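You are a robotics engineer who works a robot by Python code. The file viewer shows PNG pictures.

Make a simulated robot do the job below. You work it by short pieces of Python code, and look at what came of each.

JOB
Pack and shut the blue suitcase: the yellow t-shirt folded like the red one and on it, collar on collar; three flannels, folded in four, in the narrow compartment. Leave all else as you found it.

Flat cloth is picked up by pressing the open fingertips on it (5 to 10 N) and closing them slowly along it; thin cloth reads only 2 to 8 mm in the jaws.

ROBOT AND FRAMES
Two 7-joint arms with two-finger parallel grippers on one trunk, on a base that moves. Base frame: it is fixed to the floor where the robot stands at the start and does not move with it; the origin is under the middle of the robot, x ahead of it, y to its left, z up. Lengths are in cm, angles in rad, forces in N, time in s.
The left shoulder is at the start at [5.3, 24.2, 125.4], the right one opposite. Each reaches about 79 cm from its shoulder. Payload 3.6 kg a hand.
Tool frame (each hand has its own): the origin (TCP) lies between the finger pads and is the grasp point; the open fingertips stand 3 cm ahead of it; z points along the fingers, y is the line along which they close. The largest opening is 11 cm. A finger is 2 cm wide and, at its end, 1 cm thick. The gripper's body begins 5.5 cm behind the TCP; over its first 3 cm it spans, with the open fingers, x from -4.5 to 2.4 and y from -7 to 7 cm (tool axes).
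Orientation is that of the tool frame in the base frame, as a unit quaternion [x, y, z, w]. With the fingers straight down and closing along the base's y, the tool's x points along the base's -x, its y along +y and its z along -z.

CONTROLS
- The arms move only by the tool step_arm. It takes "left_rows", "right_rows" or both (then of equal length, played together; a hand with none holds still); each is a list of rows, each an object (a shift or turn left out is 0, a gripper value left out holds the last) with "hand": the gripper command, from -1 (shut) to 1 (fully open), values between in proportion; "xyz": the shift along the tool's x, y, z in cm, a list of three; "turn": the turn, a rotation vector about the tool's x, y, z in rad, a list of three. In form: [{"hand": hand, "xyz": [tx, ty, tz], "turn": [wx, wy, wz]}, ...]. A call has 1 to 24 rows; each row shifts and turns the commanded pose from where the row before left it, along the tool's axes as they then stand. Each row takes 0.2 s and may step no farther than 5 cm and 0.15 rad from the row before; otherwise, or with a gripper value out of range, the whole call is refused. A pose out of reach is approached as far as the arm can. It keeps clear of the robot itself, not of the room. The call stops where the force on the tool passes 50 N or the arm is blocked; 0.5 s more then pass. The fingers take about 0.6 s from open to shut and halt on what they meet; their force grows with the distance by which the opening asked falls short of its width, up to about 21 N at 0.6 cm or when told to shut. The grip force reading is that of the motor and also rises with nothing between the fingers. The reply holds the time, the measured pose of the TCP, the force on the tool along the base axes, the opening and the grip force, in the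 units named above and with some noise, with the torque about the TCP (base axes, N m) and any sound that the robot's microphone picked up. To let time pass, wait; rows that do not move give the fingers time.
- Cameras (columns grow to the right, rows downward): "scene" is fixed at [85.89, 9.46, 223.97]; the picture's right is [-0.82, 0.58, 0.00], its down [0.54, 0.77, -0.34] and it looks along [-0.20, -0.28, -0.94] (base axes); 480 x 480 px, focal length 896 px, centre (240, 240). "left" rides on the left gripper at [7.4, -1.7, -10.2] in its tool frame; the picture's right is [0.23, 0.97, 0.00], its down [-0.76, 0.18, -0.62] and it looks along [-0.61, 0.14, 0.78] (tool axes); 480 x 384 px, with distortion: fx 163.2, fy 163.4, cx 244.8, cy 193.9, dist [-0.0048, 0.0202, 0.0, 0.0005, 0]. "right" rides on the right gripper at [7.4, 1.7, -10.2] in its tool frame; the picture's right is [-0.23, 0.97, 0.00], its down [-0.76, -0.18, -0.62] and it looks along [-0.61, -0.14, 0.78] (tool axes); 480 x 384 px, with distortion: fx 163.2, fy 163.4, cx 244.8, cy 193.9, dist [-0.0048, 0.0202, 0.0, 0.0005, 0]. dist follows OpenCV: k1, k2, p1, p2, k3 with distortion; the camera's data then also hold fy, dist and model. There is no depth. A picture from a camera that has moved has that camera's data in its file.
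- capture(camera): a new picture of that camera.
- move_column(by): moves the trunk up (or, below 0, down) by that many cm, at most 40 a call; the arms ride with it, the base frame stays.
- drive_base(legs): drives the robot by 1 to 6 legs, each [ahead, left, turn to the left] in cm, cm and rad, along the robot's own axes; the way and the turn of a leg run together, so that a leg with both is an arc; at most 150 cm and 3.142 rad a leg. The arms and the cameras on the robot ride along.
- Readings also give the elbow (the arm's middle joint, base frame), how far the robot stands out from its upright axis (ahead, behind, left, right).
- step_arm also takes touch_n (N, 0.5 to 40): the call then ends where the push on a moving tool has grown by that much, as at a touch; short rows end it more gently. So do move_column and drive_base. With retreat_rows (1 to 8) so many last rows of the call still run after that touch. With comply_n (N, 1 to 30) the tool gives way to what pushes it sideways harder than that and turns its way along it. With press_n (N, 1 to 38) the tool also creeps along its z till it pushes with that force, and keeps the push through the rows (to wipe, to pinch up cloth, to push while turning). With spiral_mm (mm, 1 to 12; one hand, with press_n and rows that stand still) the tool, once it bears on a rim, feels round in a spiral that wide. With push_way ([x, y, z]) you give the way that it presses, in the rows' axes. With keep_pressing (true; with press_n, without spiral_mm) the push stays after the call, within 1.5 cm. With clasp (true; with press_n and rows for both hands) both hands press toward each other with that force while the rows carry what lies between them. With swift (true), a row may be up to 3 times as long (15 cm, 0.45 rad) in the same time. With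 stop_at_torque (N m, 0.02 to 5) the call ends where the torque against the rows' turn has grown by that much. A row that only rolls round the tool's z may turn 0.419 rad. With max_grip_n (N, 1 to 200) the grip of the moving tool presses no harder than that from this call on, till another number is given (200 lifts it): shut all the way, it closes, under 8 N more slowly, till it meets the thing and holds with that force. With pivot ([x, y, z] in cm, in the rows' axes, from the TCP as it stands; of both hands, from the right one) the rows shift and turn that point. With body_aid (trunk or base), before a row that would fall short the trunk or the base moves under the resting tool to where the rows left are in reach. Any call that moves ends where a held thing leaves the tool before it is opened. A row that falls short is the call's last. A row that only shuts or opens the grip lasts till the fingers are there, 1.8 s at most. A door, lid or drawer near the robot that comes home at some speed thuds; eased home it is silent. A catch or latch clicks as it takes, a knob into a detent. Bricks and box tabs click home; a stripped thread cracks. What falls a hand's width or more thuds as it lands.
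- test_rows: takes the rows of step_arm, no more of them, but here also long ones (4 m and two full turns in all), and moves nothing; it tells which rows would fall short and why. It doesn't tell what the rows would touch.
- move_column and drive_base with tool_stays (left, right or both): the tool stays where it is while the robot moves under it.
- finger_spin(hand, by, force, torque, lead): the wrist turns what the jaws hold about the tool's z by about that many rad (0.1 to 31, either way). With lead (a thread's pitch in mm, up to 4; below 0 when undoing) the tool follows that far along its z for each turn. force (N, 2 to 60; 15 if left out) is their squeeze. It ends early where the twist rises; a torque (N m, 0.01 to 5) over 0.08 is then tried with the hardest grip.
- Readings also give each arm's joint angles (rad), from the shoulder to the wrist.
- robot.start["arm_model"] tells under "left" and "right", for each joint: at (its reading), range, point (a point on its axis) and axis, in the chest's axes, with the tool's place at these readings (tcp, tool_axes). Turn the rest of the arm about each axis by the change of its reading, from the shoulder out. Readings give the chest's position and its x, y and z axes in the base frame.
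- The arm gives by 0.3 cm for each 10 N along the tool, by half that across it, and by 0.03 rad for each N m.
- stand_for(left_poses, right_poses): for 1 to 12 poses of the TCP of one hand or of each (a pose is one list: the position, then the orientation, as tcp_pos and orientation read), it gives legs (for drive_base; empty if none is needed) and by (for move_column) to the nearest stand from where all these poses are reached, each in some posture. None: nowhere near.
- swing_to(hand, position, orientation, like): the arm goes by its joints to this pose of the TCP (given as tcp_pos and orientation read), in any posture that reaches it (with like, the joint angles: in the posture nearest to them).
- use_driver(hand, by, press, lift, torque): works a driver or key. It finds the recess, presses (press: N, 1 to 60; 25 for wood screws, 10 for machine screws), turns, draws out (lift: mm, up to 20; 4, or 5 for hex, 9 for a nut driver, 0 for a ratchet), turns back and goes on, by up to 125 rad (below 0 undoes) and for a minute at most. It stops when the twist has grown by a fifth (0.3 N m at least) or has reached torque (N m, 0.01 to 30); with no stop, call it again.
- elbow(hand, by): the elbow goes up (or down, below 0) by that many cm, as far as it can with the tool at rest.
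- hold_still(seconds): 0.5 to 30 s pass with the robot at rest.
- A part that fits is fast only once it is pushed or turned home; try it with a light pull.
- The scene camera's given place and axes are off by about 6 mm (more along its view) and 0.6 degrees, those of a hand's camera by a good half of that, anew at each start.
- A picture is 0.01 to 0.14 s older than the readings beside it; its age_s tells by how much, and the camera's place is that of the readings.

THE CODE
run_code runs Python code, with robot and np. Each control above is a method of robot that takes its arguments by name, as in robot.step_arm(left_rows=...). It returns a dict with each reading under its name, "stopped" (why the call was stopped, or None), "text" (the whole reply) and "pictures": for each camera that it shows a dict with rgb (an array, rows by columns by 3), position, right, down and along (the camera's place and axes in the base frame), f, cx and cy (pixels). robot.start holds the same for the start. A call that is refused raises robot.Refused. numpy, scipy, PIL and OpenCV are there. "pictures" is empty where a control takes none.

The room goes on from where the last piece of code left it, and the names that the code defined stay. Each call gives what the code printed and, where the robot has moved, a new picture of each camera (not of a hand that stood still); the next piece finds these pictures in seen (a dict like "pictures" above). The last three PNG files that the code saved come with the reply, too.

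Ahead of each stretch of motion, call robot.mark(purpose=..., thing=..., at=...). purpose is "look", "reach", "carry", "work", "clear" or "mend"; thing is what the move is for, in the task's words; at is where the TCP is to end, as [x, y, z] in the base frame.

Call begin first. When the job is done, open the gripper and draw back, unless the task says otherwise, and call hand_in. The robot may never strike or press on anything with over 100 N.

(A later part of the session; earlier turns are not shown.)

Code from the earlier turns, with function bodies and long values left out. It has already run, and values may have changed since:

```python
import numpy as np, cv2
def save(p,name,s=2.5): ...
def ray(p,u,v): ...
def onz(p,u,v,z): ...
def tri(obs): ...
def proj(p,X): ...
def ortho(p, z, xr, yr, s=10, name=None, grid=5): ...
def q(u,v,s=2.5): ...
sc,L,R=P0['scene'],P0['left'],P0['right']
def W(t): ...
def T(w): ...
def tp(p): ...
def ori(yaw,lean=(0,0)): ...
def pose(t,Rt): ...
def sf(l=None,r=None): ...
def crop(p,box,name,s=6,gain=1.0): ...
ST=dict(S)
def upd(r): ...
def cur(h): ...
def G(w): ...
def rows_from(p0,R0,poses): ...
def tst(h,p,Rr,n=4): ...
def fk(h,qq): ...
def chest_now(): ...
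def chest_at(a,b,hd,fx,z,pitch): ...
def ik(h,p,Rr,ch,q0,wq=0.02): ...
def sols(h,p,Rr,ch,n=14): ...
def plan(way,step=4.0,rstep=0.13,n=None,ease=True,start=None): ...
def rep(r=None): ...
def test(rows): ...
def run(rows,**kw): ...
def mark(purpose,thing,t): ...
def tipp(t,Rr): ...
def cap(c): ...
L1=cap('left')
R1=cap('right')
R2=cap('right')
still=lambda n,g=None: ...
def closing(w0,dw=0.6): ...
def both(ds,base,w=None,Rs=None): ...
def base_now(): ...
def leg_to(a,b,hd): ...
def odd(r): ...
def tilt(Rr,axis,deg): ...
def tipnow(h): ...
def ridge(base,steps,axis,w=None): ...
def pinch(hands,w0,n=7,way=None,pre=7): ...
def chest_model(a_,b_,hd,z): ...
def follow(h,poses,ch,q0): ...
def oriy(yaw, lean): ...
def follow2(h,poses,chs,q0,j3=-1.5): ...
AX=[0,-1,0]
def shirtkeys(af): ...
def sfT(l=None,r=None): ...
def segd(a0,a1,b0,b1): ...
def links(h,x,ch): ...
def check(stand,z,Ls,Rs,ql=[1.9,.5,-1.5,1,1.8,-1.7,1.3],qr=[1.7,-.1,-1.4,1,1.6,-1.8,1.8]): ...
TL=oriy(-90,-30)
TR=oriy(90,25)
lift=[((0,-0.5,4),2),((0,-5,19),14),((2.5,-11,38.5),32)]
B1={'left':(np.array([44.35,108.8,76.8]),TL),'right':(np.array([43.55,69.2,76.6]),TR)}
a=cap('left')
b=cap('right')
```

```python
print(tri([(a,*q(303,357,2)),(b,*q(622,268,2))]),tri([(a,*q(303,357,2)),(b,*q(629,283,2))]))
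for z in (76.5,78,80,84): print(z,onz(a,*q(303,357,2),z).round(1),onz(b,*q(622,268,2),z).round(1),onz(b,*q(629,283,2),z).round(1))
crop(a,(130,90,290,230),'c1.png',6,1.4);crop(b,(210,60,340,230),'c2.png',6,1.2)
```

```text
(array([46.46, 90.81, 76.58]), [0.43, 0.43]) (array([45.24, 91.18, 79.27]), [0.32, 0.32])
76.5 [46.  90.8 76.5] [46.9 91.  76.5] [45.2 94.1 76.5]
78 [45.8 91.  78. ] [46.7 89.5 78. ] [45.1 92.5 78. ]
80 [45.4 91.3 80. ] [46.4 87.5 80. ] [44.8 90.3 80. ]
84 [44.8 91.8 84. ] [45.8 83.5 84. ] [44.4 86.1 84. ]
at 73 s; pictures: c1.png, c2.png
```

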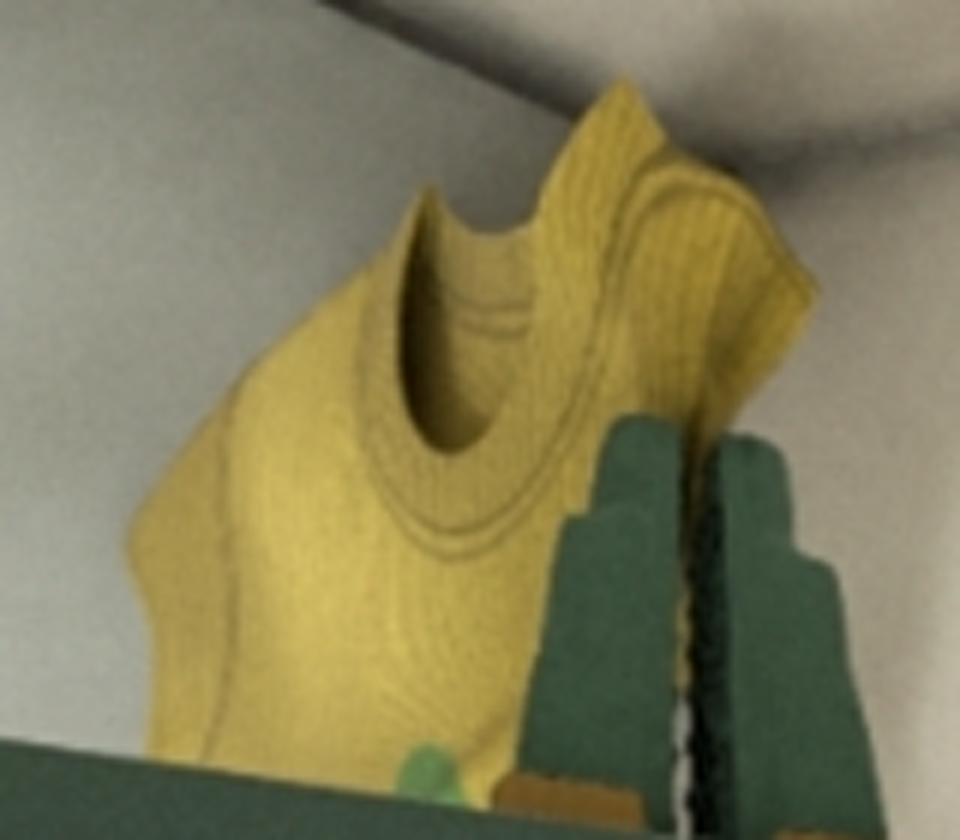

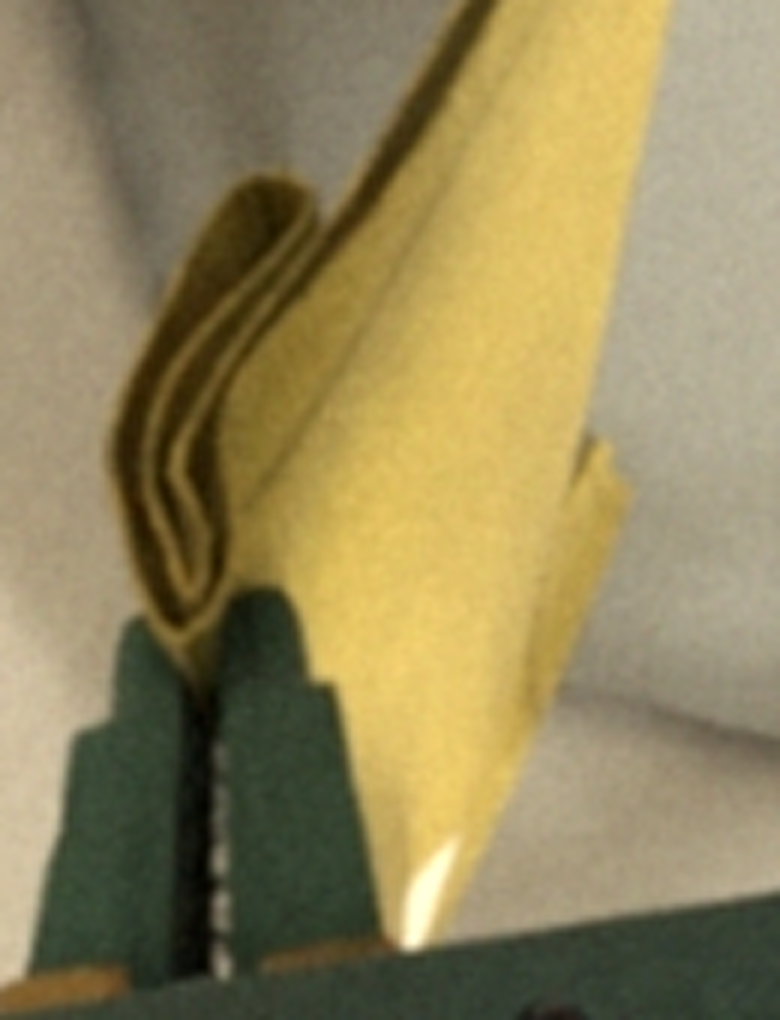

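```python
r=upd(robot.elbow(hand='right',by=9));odd(r);rep(r)
lay1=[((-1.7,-11,36.8),31),((-6.7,-11,32.6),29),((-13.7,-11,25.6),22)]
rows=plan(ridge(B1,lay1,AX),step=1.8)
if test(rows): r=run(rows)
a=cap('left');b=cap('right');save(a,'l.png',2);save(b,'r.png',2)
```

```text
['stands out: [75.0, 31.0, 41.0, 35.0]']
left: p[ 45.6  96.4 116.9] tip[ 47.   97.9 114.7] z[ 0.46  0.5  -0.74] yaw-73 w0.38 g21.0 F[-0.4 -0.8 -1.3] el[ 15.  92. 113.] q[ 2.38  0.4  -1.13  0.79  1.61 -2.35 -0.56]
right: p[ 44.8  57.3 116.9] tip[ 46.3  58.5 114.6] z[ 0.48  0.42 -0.77] yaw104 w0.38 g20.6 F[ 0.4  0.8 -1. ] el[ 19.  30. 118.] q[ 2.61  0.2  -1.6   0.95  2.4  -1.6  -0.3 ]
base[-23.4  54. ] hd5.2 chest[-10.1  55.3  99.5] pitch0.376 travel[-10.9, 65.4] t75.0 stopped:None
test 14 rows: every row is in reach
["left joints allow a turn about the tool's z of: [3.316, -2.967]", "right joints allow a turn about the tool's z of: [2.967, -4.189]"]
left: p[ 29.6  96.3 104.8] tip[ 30.6  97.8 102.4] z[ 0.32  0.5  -0.8 ] yaw-78 w0.38 g21.0 F[-0.2 -0.5 -1. ] el[  3. 105. 110.] q[ 2.59  0.98 -1.69  1.86  2.41 -2.57  0.17]
right: p[ 28.8  56.9 104.8] tip[ 29.8  58.2 102.3] z[ 0.34  0.42 -0.84] yaw100 w0.38 g21.3 F[ 0.3  0.7 -1. ] el[ 17.  21. 117.] q[ 2.62  0.51 -1.62  1.89  2.29 -1.4   0.27]
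base[-23.4  54. ] hd5.2 chest[-10.1  55.3  99.6] pitch0.375 travel[-10.9, 65.4] t78.7 stopped:None
at 79 s; pictures: scene, right, left, l.png, r.png
```

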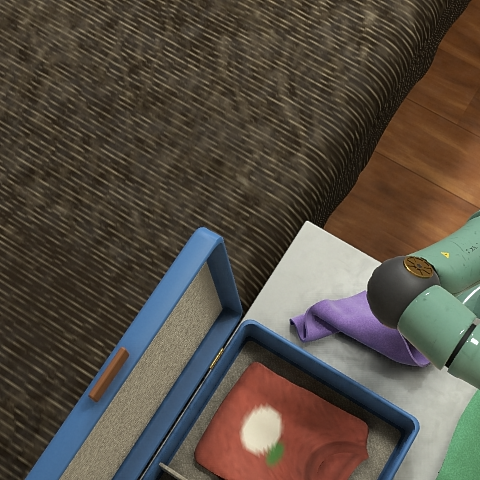

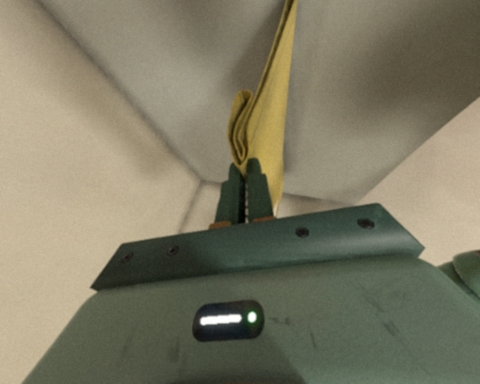

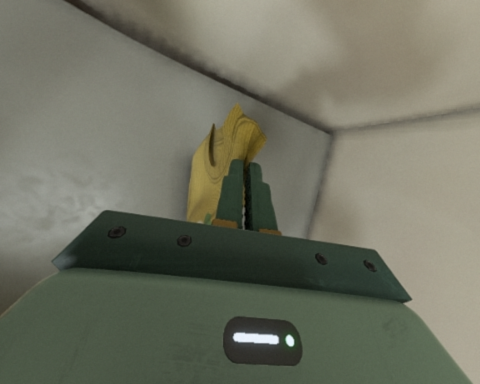

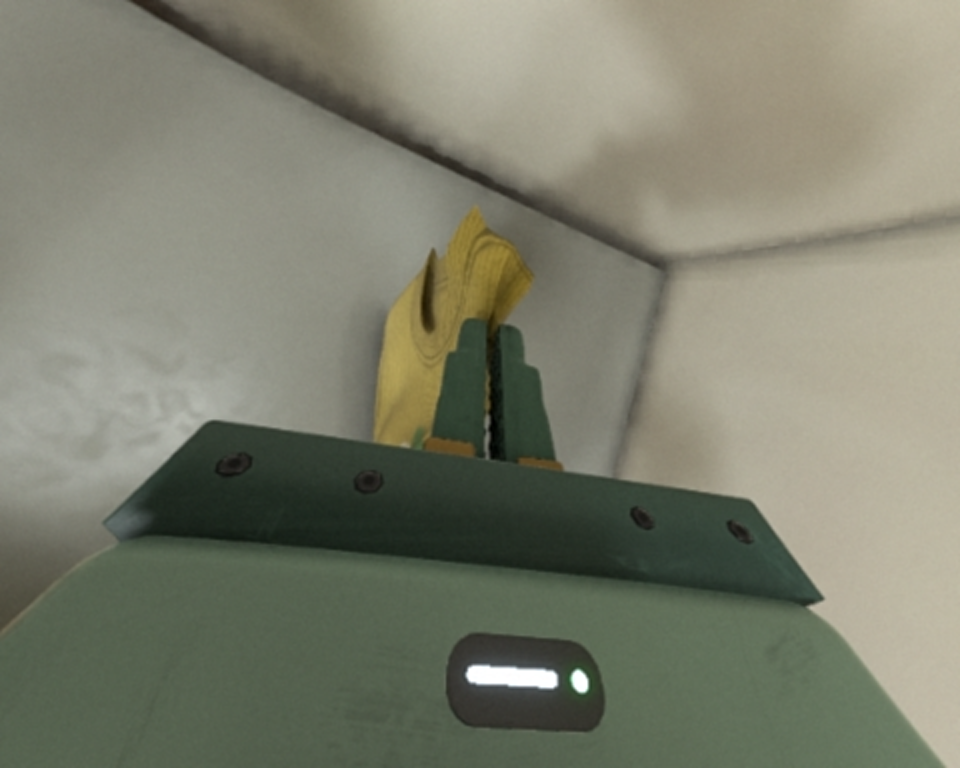

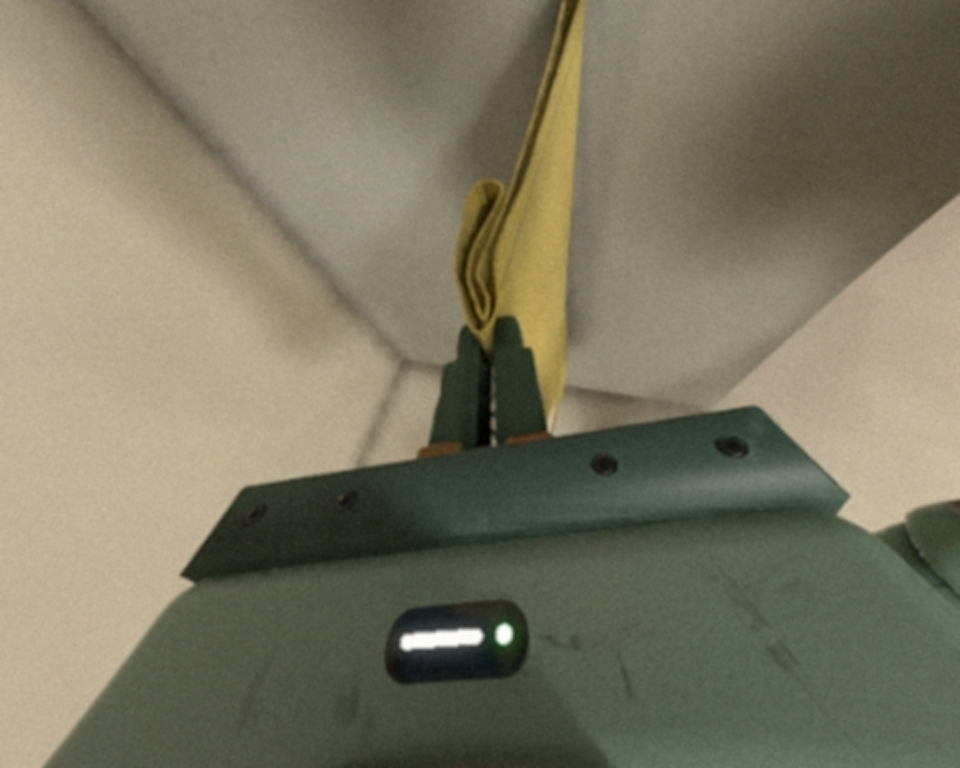

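```python
for z in (76.5,78): print(z,[onz(a,*q(u,v,2),z).round(1) for u,v in[(387,315),(375,420)]],[onz(b,*q(u,v,2),z).round(1) for u,v in[(583,5),(574,150),(567,350)]])
print(a['position'],b['position'])
rows=plan(ridge(B1,[((-17.3,-11,22),15),((-20.7,-11,18.4),6)],AX),step=1.6)
if test(rows): r=run(rows)
a=cap('left');b=cap('right');save(a,'l.png',2);save(b,'r.png',2)
print(a['position'],b['position'])
```

```text
76.5 [array([30.7, 98.4, 76.5]), array([31.2, 85.9, 76.5])] [array([30.1, 56.4, 76.5]), array([30.4, 65.2, 76.5]), array([ 30.9, 100.6,  76.5])]
78 [array([30.5, 98.3, 78. ]), array([30.9, 86.3, 78. ])] [array([29.8, 55.9, 78. ]), array([30.1, 64.3, 78. ]), array([30.7, 98.2, 78. ])]
[ 23.32017494  97.64254985 115.7       ] [ 24.87409518  46.0381786  109.81      ]
test 7 rows: every row is in reach
["left joints allow a turn about the tool's z of: [3.491, -2.967]", "right joints allow a turn about the tool's z of: [2.967, -4.363]"]
left: p[23.4 96.3 97.9] tip[23.6 97.8 95.3] z[ 0.09  0.5  -0.86] yaw-86 w0.38 g20.8 F[ 0.  -0.2 -0.6] el[  1. 106. 110.] q[ 2.72  1.05 -1.97  2.05  2.63 -2.59  0.25]
right: p[22.6 56.9 97.7] tip[22.8 58.1 95. ] z[ 0.09  0.42 -0.9 ] yaw93 w0.38 g20.5 F[ 0.3 -0.  -0.9] el[ 18.  20. 114.] q[ 2.54  0.54 -1.66  2.06  2.38 -1.29  0.37]
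base[-23.4  54. ] hd5.2 chest[-10.1  55.3  99.5] pitch0.376 travel[-10.9, 65.4] t81.8 stopped:None
[ 20.27834437  97.55442045 110.03      ] [ 20.23392948  45.9927668  103.55      ]
at 82 s; pictures: scene, right, left, l.png, r.png
```

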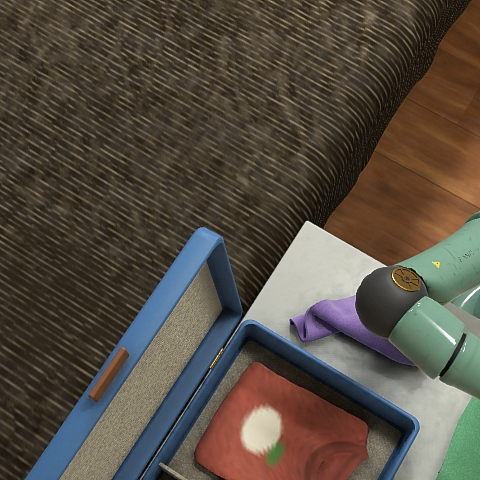

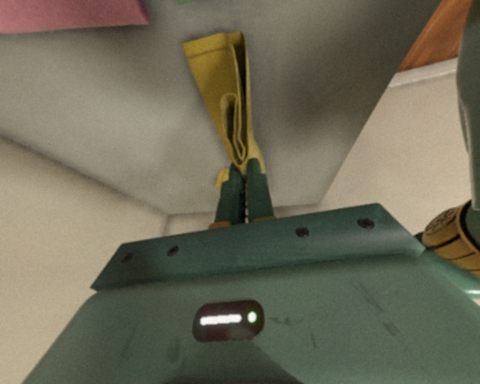

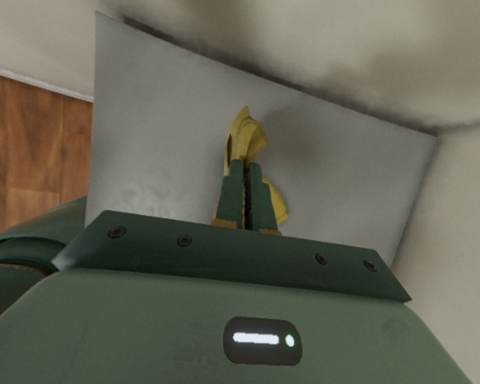

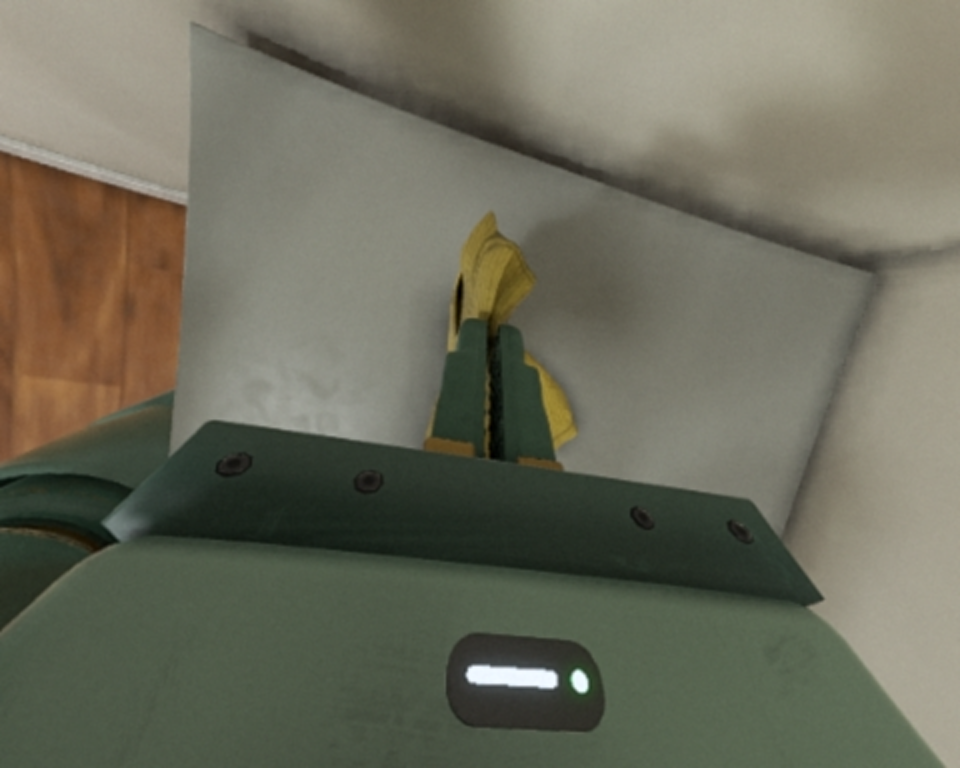

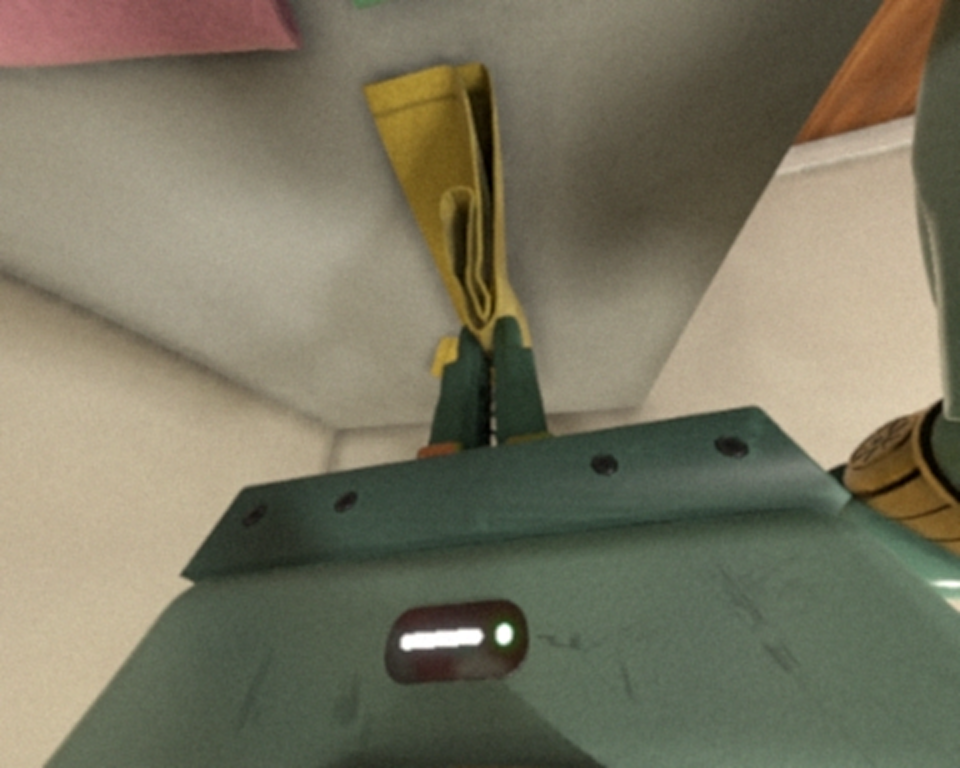

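```python
ortho(a,76.7,(5,55),(75,115),20,'oL.png',5);ortho(b,76.7,(5,55),(45,105),16,'oR.png',5)
print([onz(b,*q(u,v,2),76.8).round(1) for u,v in[(365,87),(430,250),(450,300),(484,63),(432,372),(440,340)]])
print([onz(a,*q(u,v,2),76.8).round(1) for u,v in[(576,433),(527,355),(560,390)]])
```

```text
[array([30.3, 54.9, 76.8]), array([30.9, 67.7, 76.8]), array([31.3, 75.2, 76.8]), array([22.6, 55.3, 76.8]), array([39.9, 91.8, 76.8]), array([35.3, 83. , 76.8])]
[array([39.9, 89.4, 76.8]), array([32. , 97.1, 76.8]), array([36.7, 94. , 76.8])]
at 82 s; pictures: oL.png, oR.png
```

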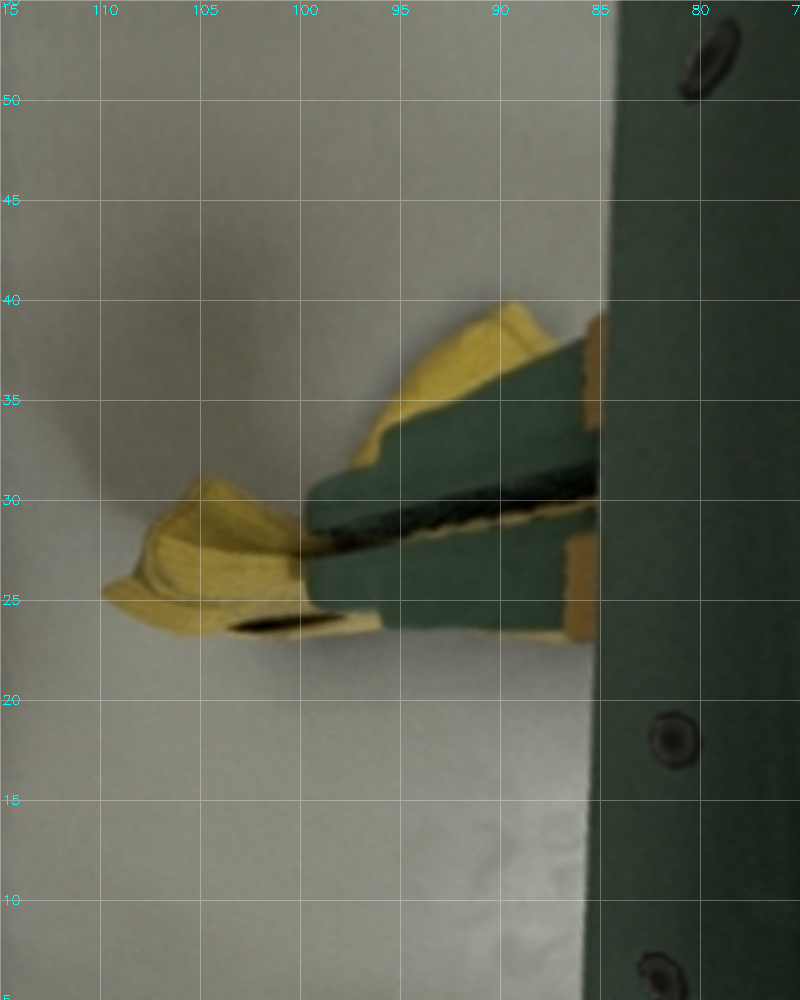

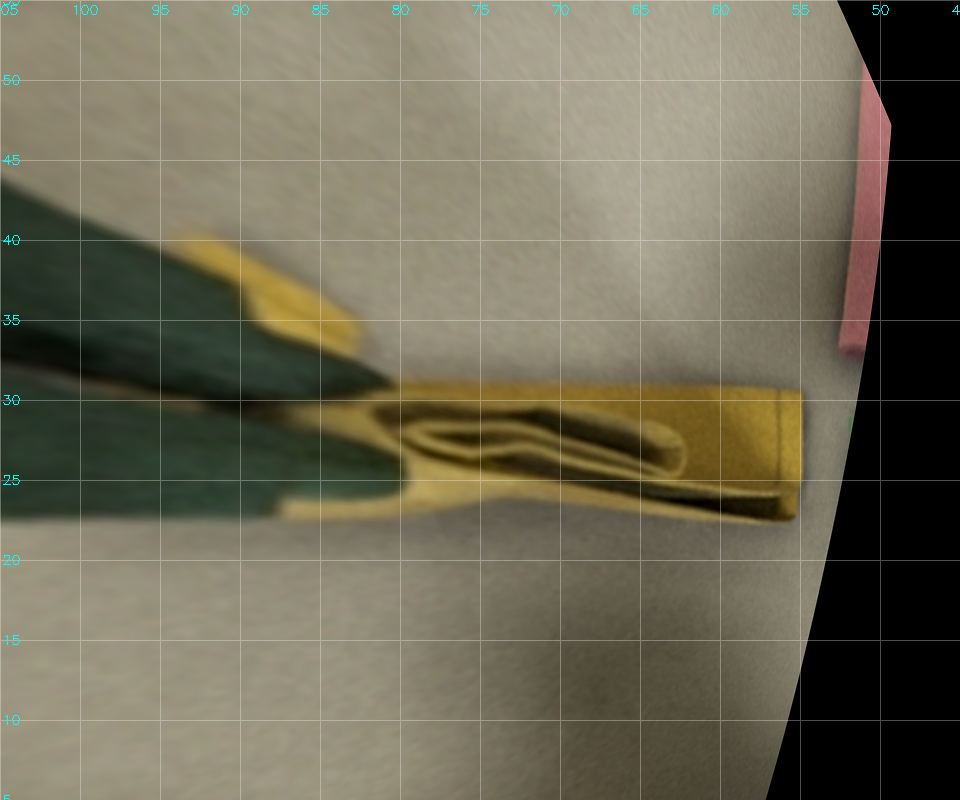

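```python
lay2=[((-17.3,-11,17.2),0),((-14,-11,13.4),-4),((-10.6,-11,9.3),-6),((-7.3,-11,5.4),-8),((-4.5,-11,1.7),-8)]
rows=plan(ridge(B1,lay2,AX),step=1.4)
if test(rows): r=run(rows)
a=cap('left');b=cap('right');save(b,'r.png',2)
ortho(a,77,(10,55),(80,115),20,'oL.png',5);ortho(b,77,(10,55),(45,105),16,'oR.png',5)
```

```text
test 20 rows: every row is in reach
["left joints allow a turn about the tool's z of: [2.967, -3.665]", "right joints allow a turn about the tool's z of: [3.491, -3.142]"]
left: p[40.2 96.3 81.1] tip[39.9 97.8 78.5] z[-0.12  0.5  -0.86] yaw-95 w0.38 g21.2 F[0.3 0.1 0.4] el[ 16.  97. 101.] q[ 2.06  0.58 -1.83  1.16  2.11 -2.22 -0.38]
right: p[39.4 57.  81.1] tip[39.1 58.3 78.4] z[-0.12  0.43 -0.9 ] yaw87 w0.38 g20.7 F[ 0.4 -0.1 -0.6] el[ 25.  26. 101.] q[ 2.02  0.36 -1.71  1.32  2.42 -1.4  -0.2 ]
base[-23.4  54. ] hd5.2 chest[-10.1  55.3  99.5] pitch0.376 travel[-10.9, 65.4] t87.5 stopped:None
at 88 s; pictures: scene, right, left, r.png, oL.png, oR.png
```

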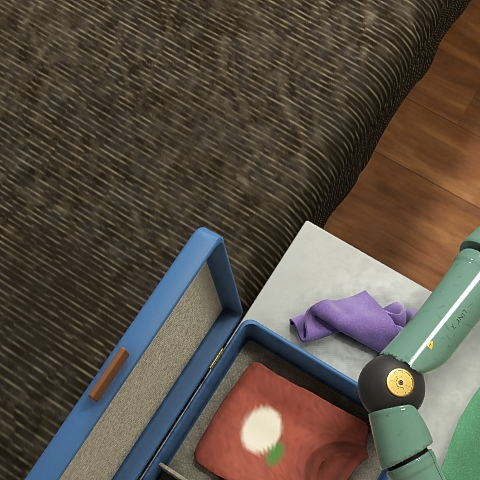

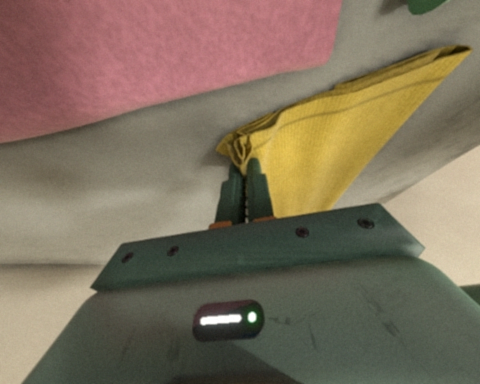

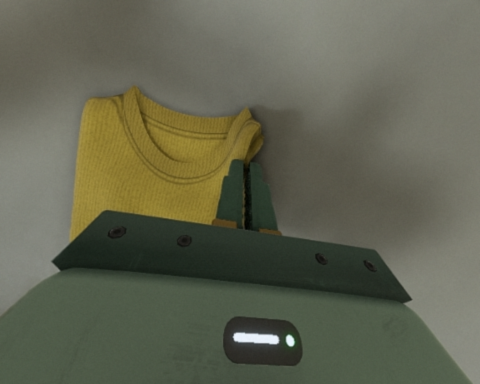

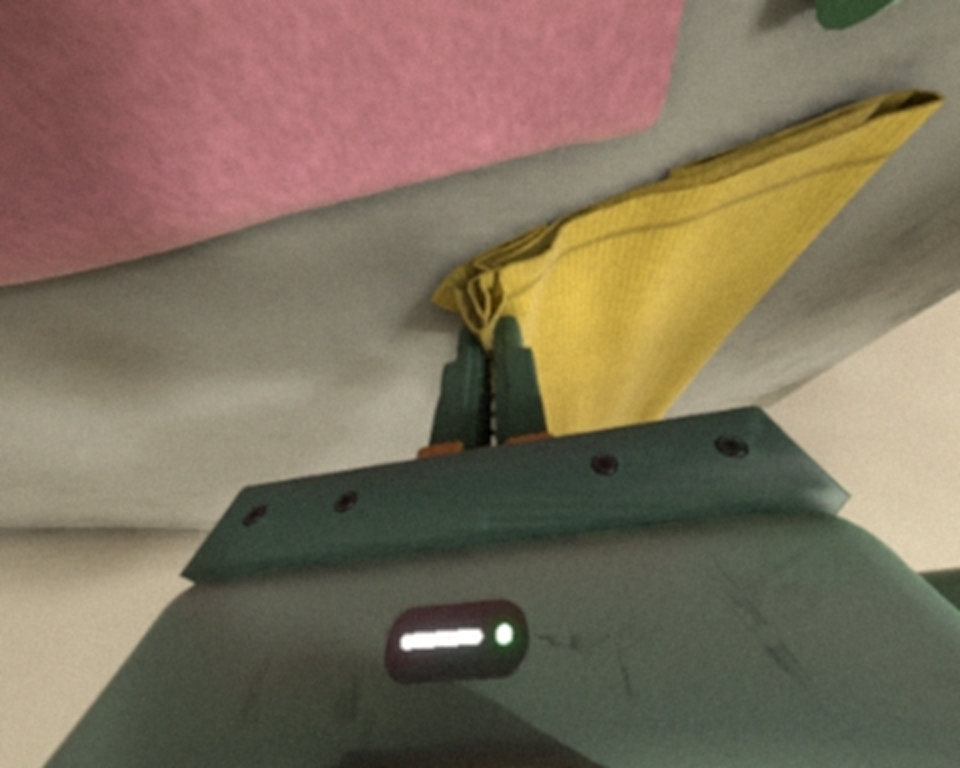

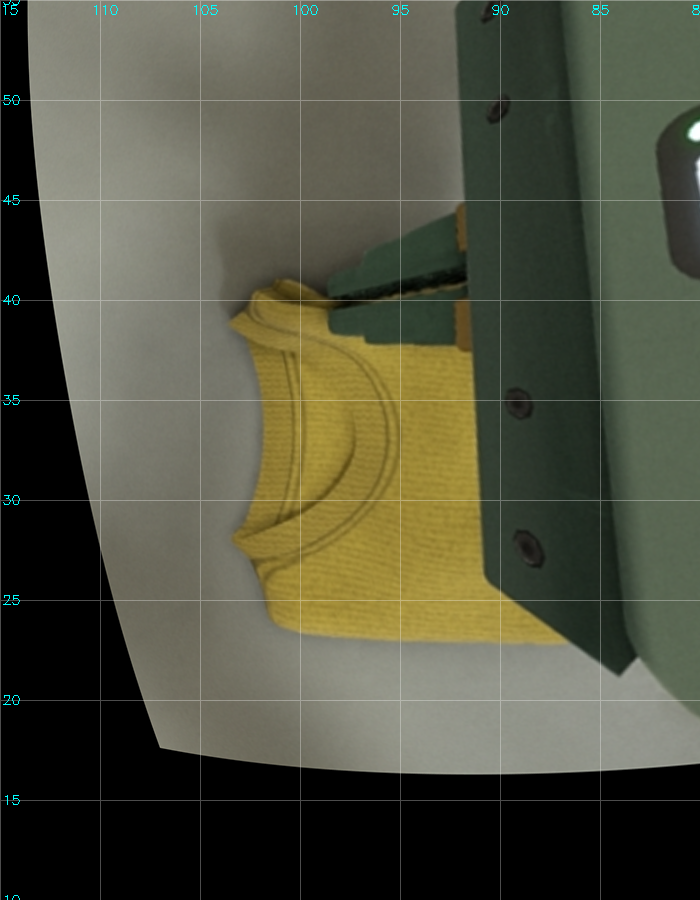

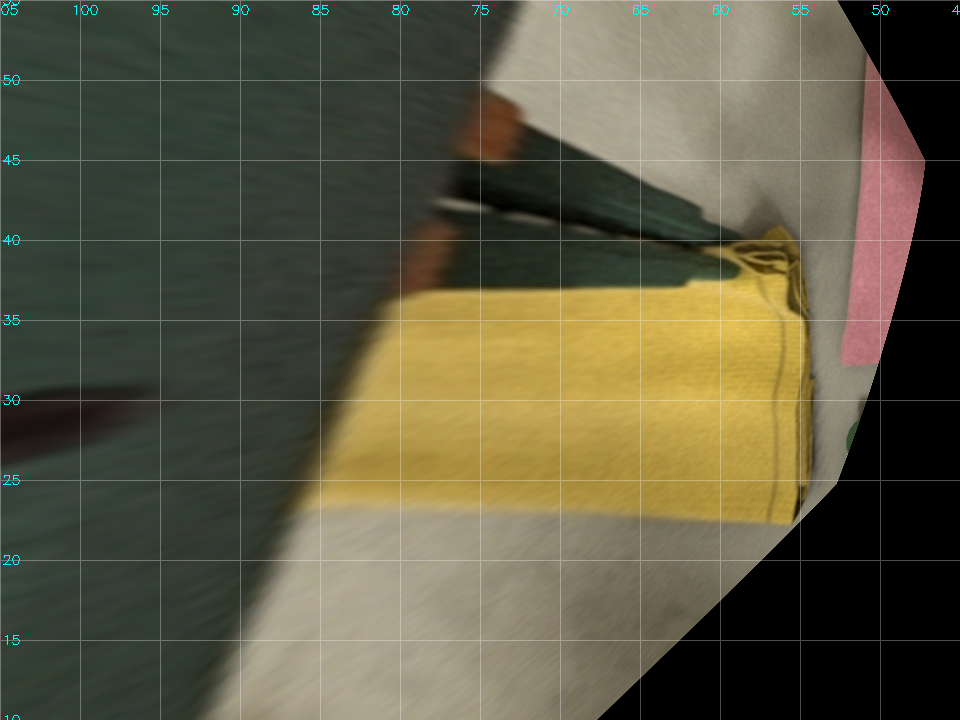

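```python
mark('clear','yellow t-shirt',(39,82,103))
HL=oriy(180,0);HR=oriy(0,25)
tl,Rl=tipnow('left'),cur('left')[1];tr_,Rr_=tipnow('right'),cur('right')[1]
HLm=ori(-125,(0,12))
w={'left':[(tipp(tl+[1,0,5],Rl),Rl,5),((40,90,95),HLm,6),((40,82,103),HL,6)],
   'right':[(tipp(tr_+[1,0,5],Rr_),Rr_,5),((33,60,94),ori(55,(8,14)),6),((24,65,100),HR,6)]}
rows=plan(w,step=3.5)
for k in rows: rows[k]=still(2,G(4))+rows[k]
if test(rows): r=run(rows)
a=cap('left');b=cap('right')
ortho(a,77.3,(10,55),(45,112),16,'oL.png',5);ortho(b,77.3,(10,55),(45,112),16,'oR.png',5)
```

```text
test 19 rows: every row is in reach
["left joints allow a turn about the tool's z of: [1.571, -4.887]", "right joints allow a turn about the tool's z of: [0.873, -5.934]"]
left: p[ 40.1  82.  103. ] tip[ 40.  82. 100.] z[-0.  0. -1.] yaw-180 w5.98 g0.1 F[ 0.4 -0.2 -0.3] el[ 15.  92. 111.] q[ 2.36  0.44 -1.54  0.99  2.8  -2.54 -1.61]
right: p[ 24.1  65.  100. ] tip[25.3 65.  97.2] z[ 0.42 -0.   -0.91] yaw-0 w5.98 g0.1 F[ 0.2  0.6 -0.2] el[ 16.  36. 121.] q[ 2.73  0.   -1.72  1.69  2.44 -1.72  2.24]
base[-23.4  54. ] hd5.2 chest[-10.1  55.3  99.6] pitch0.376 travel[-10.9, 65.4] t92.2 stopped:None
at 92 s; pictures: scene, right, left, oL.png, oR.png
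```

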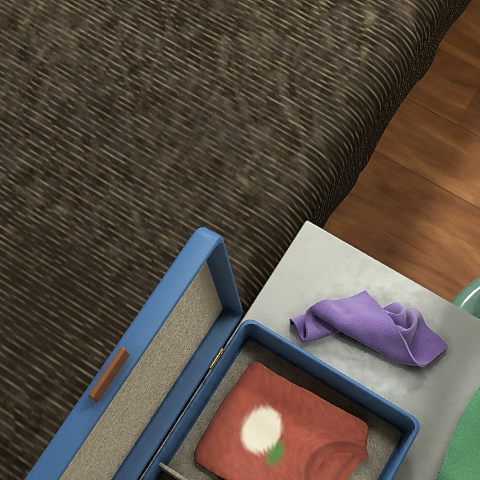

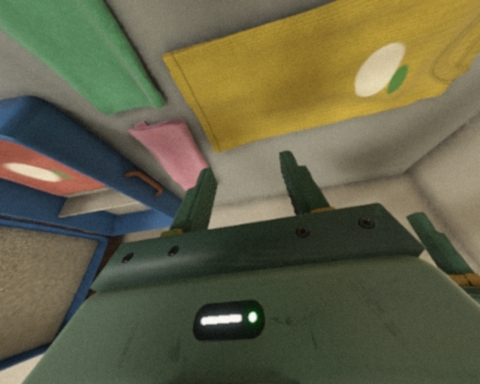

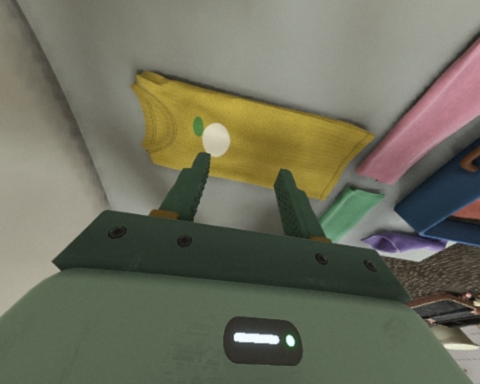

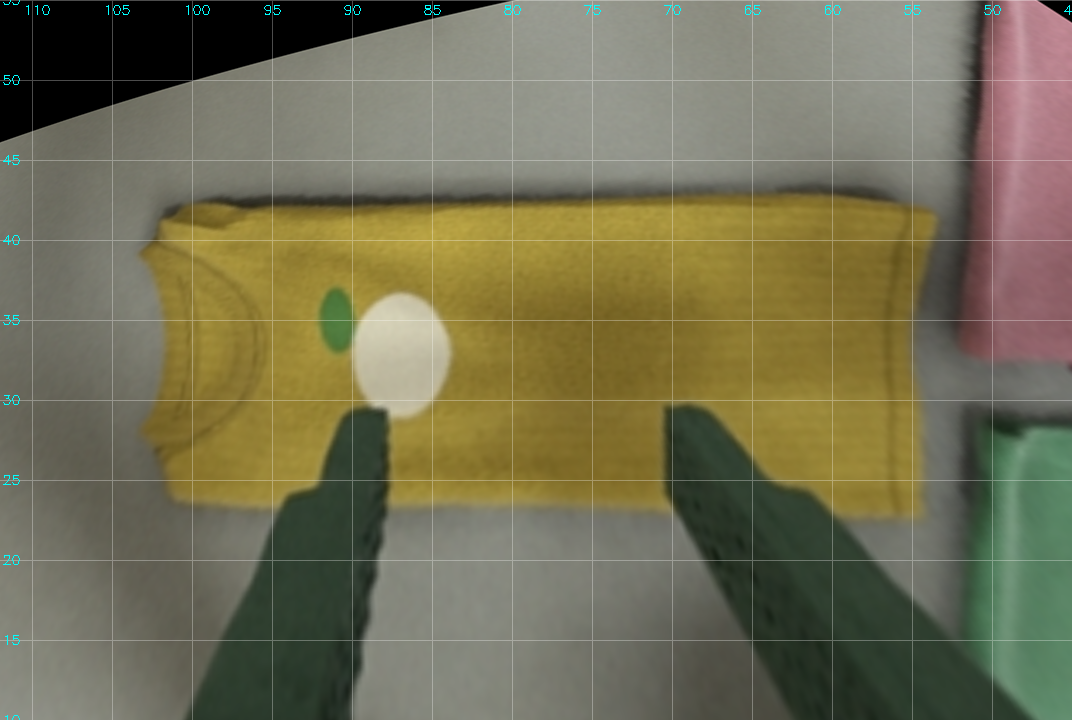

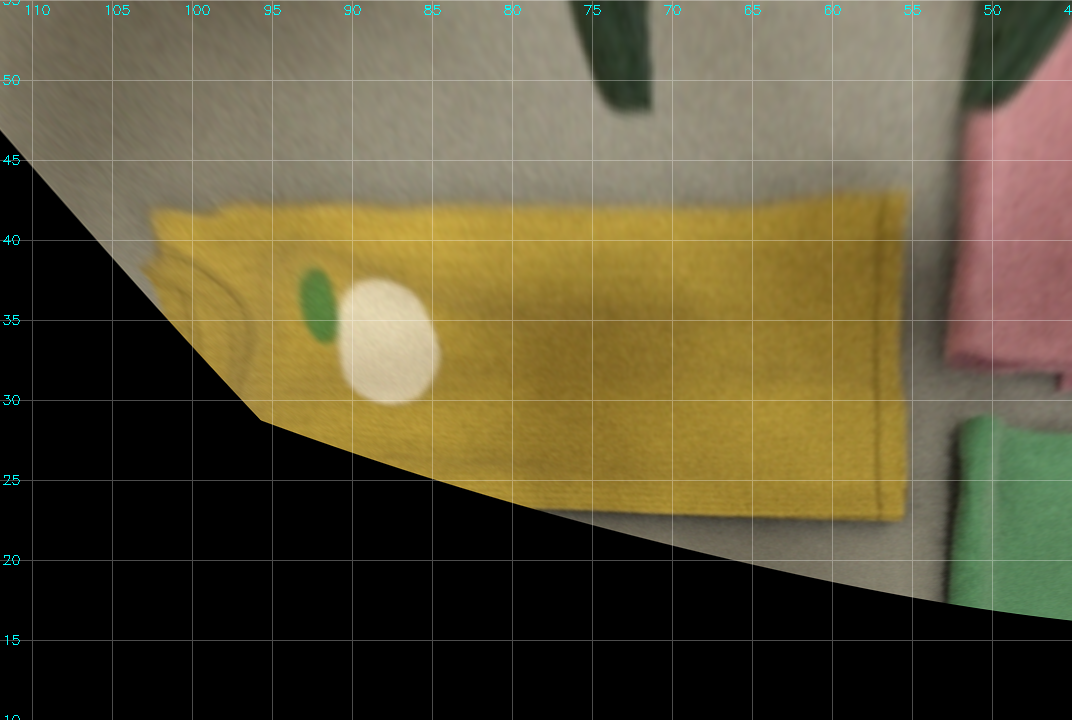

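```python
scT=tp(sc);LT=tp(L);RT0=tp(R)
crop(L1,(30,50,200,200),'c1.png',7,1.2);crop(sc,(180,340,400,480),'c2.png',5,1.1)
print('foot',tri([(R1,188,48),(R2,147,60),(RT0,*q(640,222))]))
print('logo',tri([(scT,*q(653,1074)),(LT,*q(455,465)),(L1,*q(247,302))]),'leaf',tri([(scT,*q(687,1135)),(LT,*q(485,473)),(L1,*q(295,333))]))
print('divider top at hinge wall',tri([(scT,*q(400,1160)),(L1,*q(146,416))]))
A=oriy(180,0);Bq=oriy(0,25);ql=ST['left_joint angles'];qr=ST['right_joint angles']
check((-23.5,63,2),99.5,[((39.2,78.5,77),A),((39.2,77,95),A)],[((26.2,79.2,77),Bq),((26.2,77.7,95),Bq)],ql,qr)
check((-23.5,63,2),110,[((39.2,78.5,77),A),((39.2,72,110),A)],[((26.2,79.2,77),Bq),((26.2,73,110),Bq)],ql,qr)
for st in [(-23.5,28,-15),(-23.5,28,-22),(-23.5,25,-15)]:
    At=tilt(A,[1,0,0],-15);Bt=tilt(Bq,[1,0,0],-15)
    check(st,110,[((42.5,28,110),A),((42.5,17,95),At),((42.5,6,82),At)],[((29.5,28,110),Bq),((29.5,17,95),Bt),((29.5,6,82),Bt)],ql,qr)
```

```text
foot (array([ 5.33,  4.88, -5.39]), [0.5, 0.57, 0.07])
logo (array([35.51, 11.62, 78.32]), [0.68, 0.48, 0.24]) leaf (array([37.66, 15.53, 78.4 ]), [0.75, 0.46, 0.32])
divider top at hinge wall (array([48.71,  1.26, 83.48]), [0.44, 0.44])
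(-23.5, 63, 2) 99.5
  L [ 1.91  0.44 -1.5   1.4   2.17 -1.98 -1.58] 0.0 [19. 99. 98.] R [ 1.79 -0.24 -1.5   1.55  1.76 -2.2   2.52] 0.0 [21. 51. 94.] wr [17. 79. 97.] d Lfore-Rhand 15.3 Lhand-Rfore 22.0
  L [ 2.27  0.32 -1.5   1.17  2.66 -2.34 -1.42] 0.0 [ 19.  96. 109.] R [ 2.43 -0.18 -1.5   1.47  2.29 -2.03  2.36] 0.0 [ 18.  49. 113.] wr [ 17.  78. 115.] d Lfore-Rhand 13.2 Lhand-Rfore 22.2
(-23.5, 63, 2) 110
  L [ 1.58  0.29 -1.5   1.03  1.92 -1.76 -1.9 ] 0.0 [ 16.  95. 103.] R [ 1.36 -0.24 -1.5   1.31  1.31 -1.97  2.18] 0.0 [14. 50. 97.] wr [17. 79. 97.] d Lfore-Rhand 12.9 Lhand-Rfore 22.3
  L [ 2.2  -0.1  -1.5   0.41  2.7  -2.51 -1.64] 0.0 [ 14.  83. 121.] R [ 2.34 -0.05 -1.5   1.43  2.34 -2.05  2.2 ] 0.0 [ 14.  45. 125.] wr [ 17.  73. 130.] d Lfore-Rhand 6.8 Lhand-Rfore 22.3
(-23.5, 28, -15) 110
  L [ 2.18  0.2  -1.5   0.68  2.71 -2.54 -1.35] 0.0 [ 21.  45. 121.] R [ 2.32 -0.15 -1.5   1.26  2.25 -1.87  1.77] 0.0 [  8.   3. 125.] wr [ 20.  28. 130.] d Lfore-Rhand 12.1 Lhand-Rfore 22.3
  L [ 1.9   0.21 -1.5   0.89  2.29 -1.79 -1.63] 0.0 [ 23.  44. 113.] R [ 1.88  0.06 -1.5   1.64  1.93 -2.19  1.98] 0.0 [ 11.  -5. 112.] wr [ 20.  22. 114.] d Lfore-Rhand 16.8 Lhand-Rfore 22.3
  L [ 1.69 -0.28 -1.5   0.19  2.07 -1.48 -2.01] 1.6 [ 18.  30. 106.] R [ 1.53  0.38 -1.5   1.8   1.46 -2.    1.73] 0.0 [  6. -14. 101.] wr [ 20.  11. 101.] d Lfore-Rhand 14.1 Lhand-Rfore 20.6
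(-23.5, 28, -22) 110
  L [ 2.19  0.48 -1.5   0.98  2.77 -2.57 -1.17] 0.0 [ 24.  47. 121.] R [ 2.35 -0.33 -1.5   1.07  2.26 -1.81  1.62] 0.0 [  4.   4. 124.] wr [ 20.  28. 130.] d Lfore-Rhand 14.2 Lhand-Rfore 22.3
  L [ 1.9   0.47 -1.5   1.15  2.28 -1.78 -1.52] 0.0 [ 26.  46. 112.] R [ 1.89 -0.11 -1.5   1.49  1.86 -2.11  1.83] 0.0 [  8.  -4. 112.] wr [ 20.  22. 114.] d Lfore-Rhand 18.2 Lhand-Rfore 22.3
  L [ 1.68  0.02 -1.5   0.56  2.06 -1.54 -1.8 ] 0.0 [ 23.  33. 106.] R [ 1.53  0.2  -1.5   1.65  1.42 -1.95  1.61] 0.0 [  3. -12. 101.] wr [ 20.  11. 101.] d Lfore-Rhand 17.0 Lhand-Rfore 22.3
(-23.5, 25, -15) 110
  L [ 2.18  0.31 -1.5   0.8   2.73 -2.55 -1.33] 0.0 [ 22.  45. 121.] R [ 2.33 -0.25 -1.5   1.15  2.26 -1.87  1.77] 0.0 [  7.   3. 125.] wr [ 20.  28. 130.] d Lfore-Rhand 12.3 Lhand-Rfore 22.3
  L [ 1.9   0.31 -1.5   1.01  2.3  -1.79 -1.62] 0.0 [ 24.  44. 113.] R [ 1.88 -0.03 -1.5   1.57  1.93 -2.21  2.  ] 0.0 [ 11.  -5. 112.] wr [ 20.  22. 114.] d Lfore-Rhand 17.0 Lhand-Rfore 22.3
  L [ 1.69 -0.24 -1.5   0.19  2.11 -1.55 -2.02] 0.3 [ 18.  28. 106.] R [ 1.52  0.29 -1.5   1.76  1.48 -2.05  1.79] 0.0 [  7. -15. 101.] wr [ 20.  11. 101.] d Lfore-Rhand 13.5 Lhand-Rfore 21.9
at 92 s; pictures: c1.png, c2.png
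```

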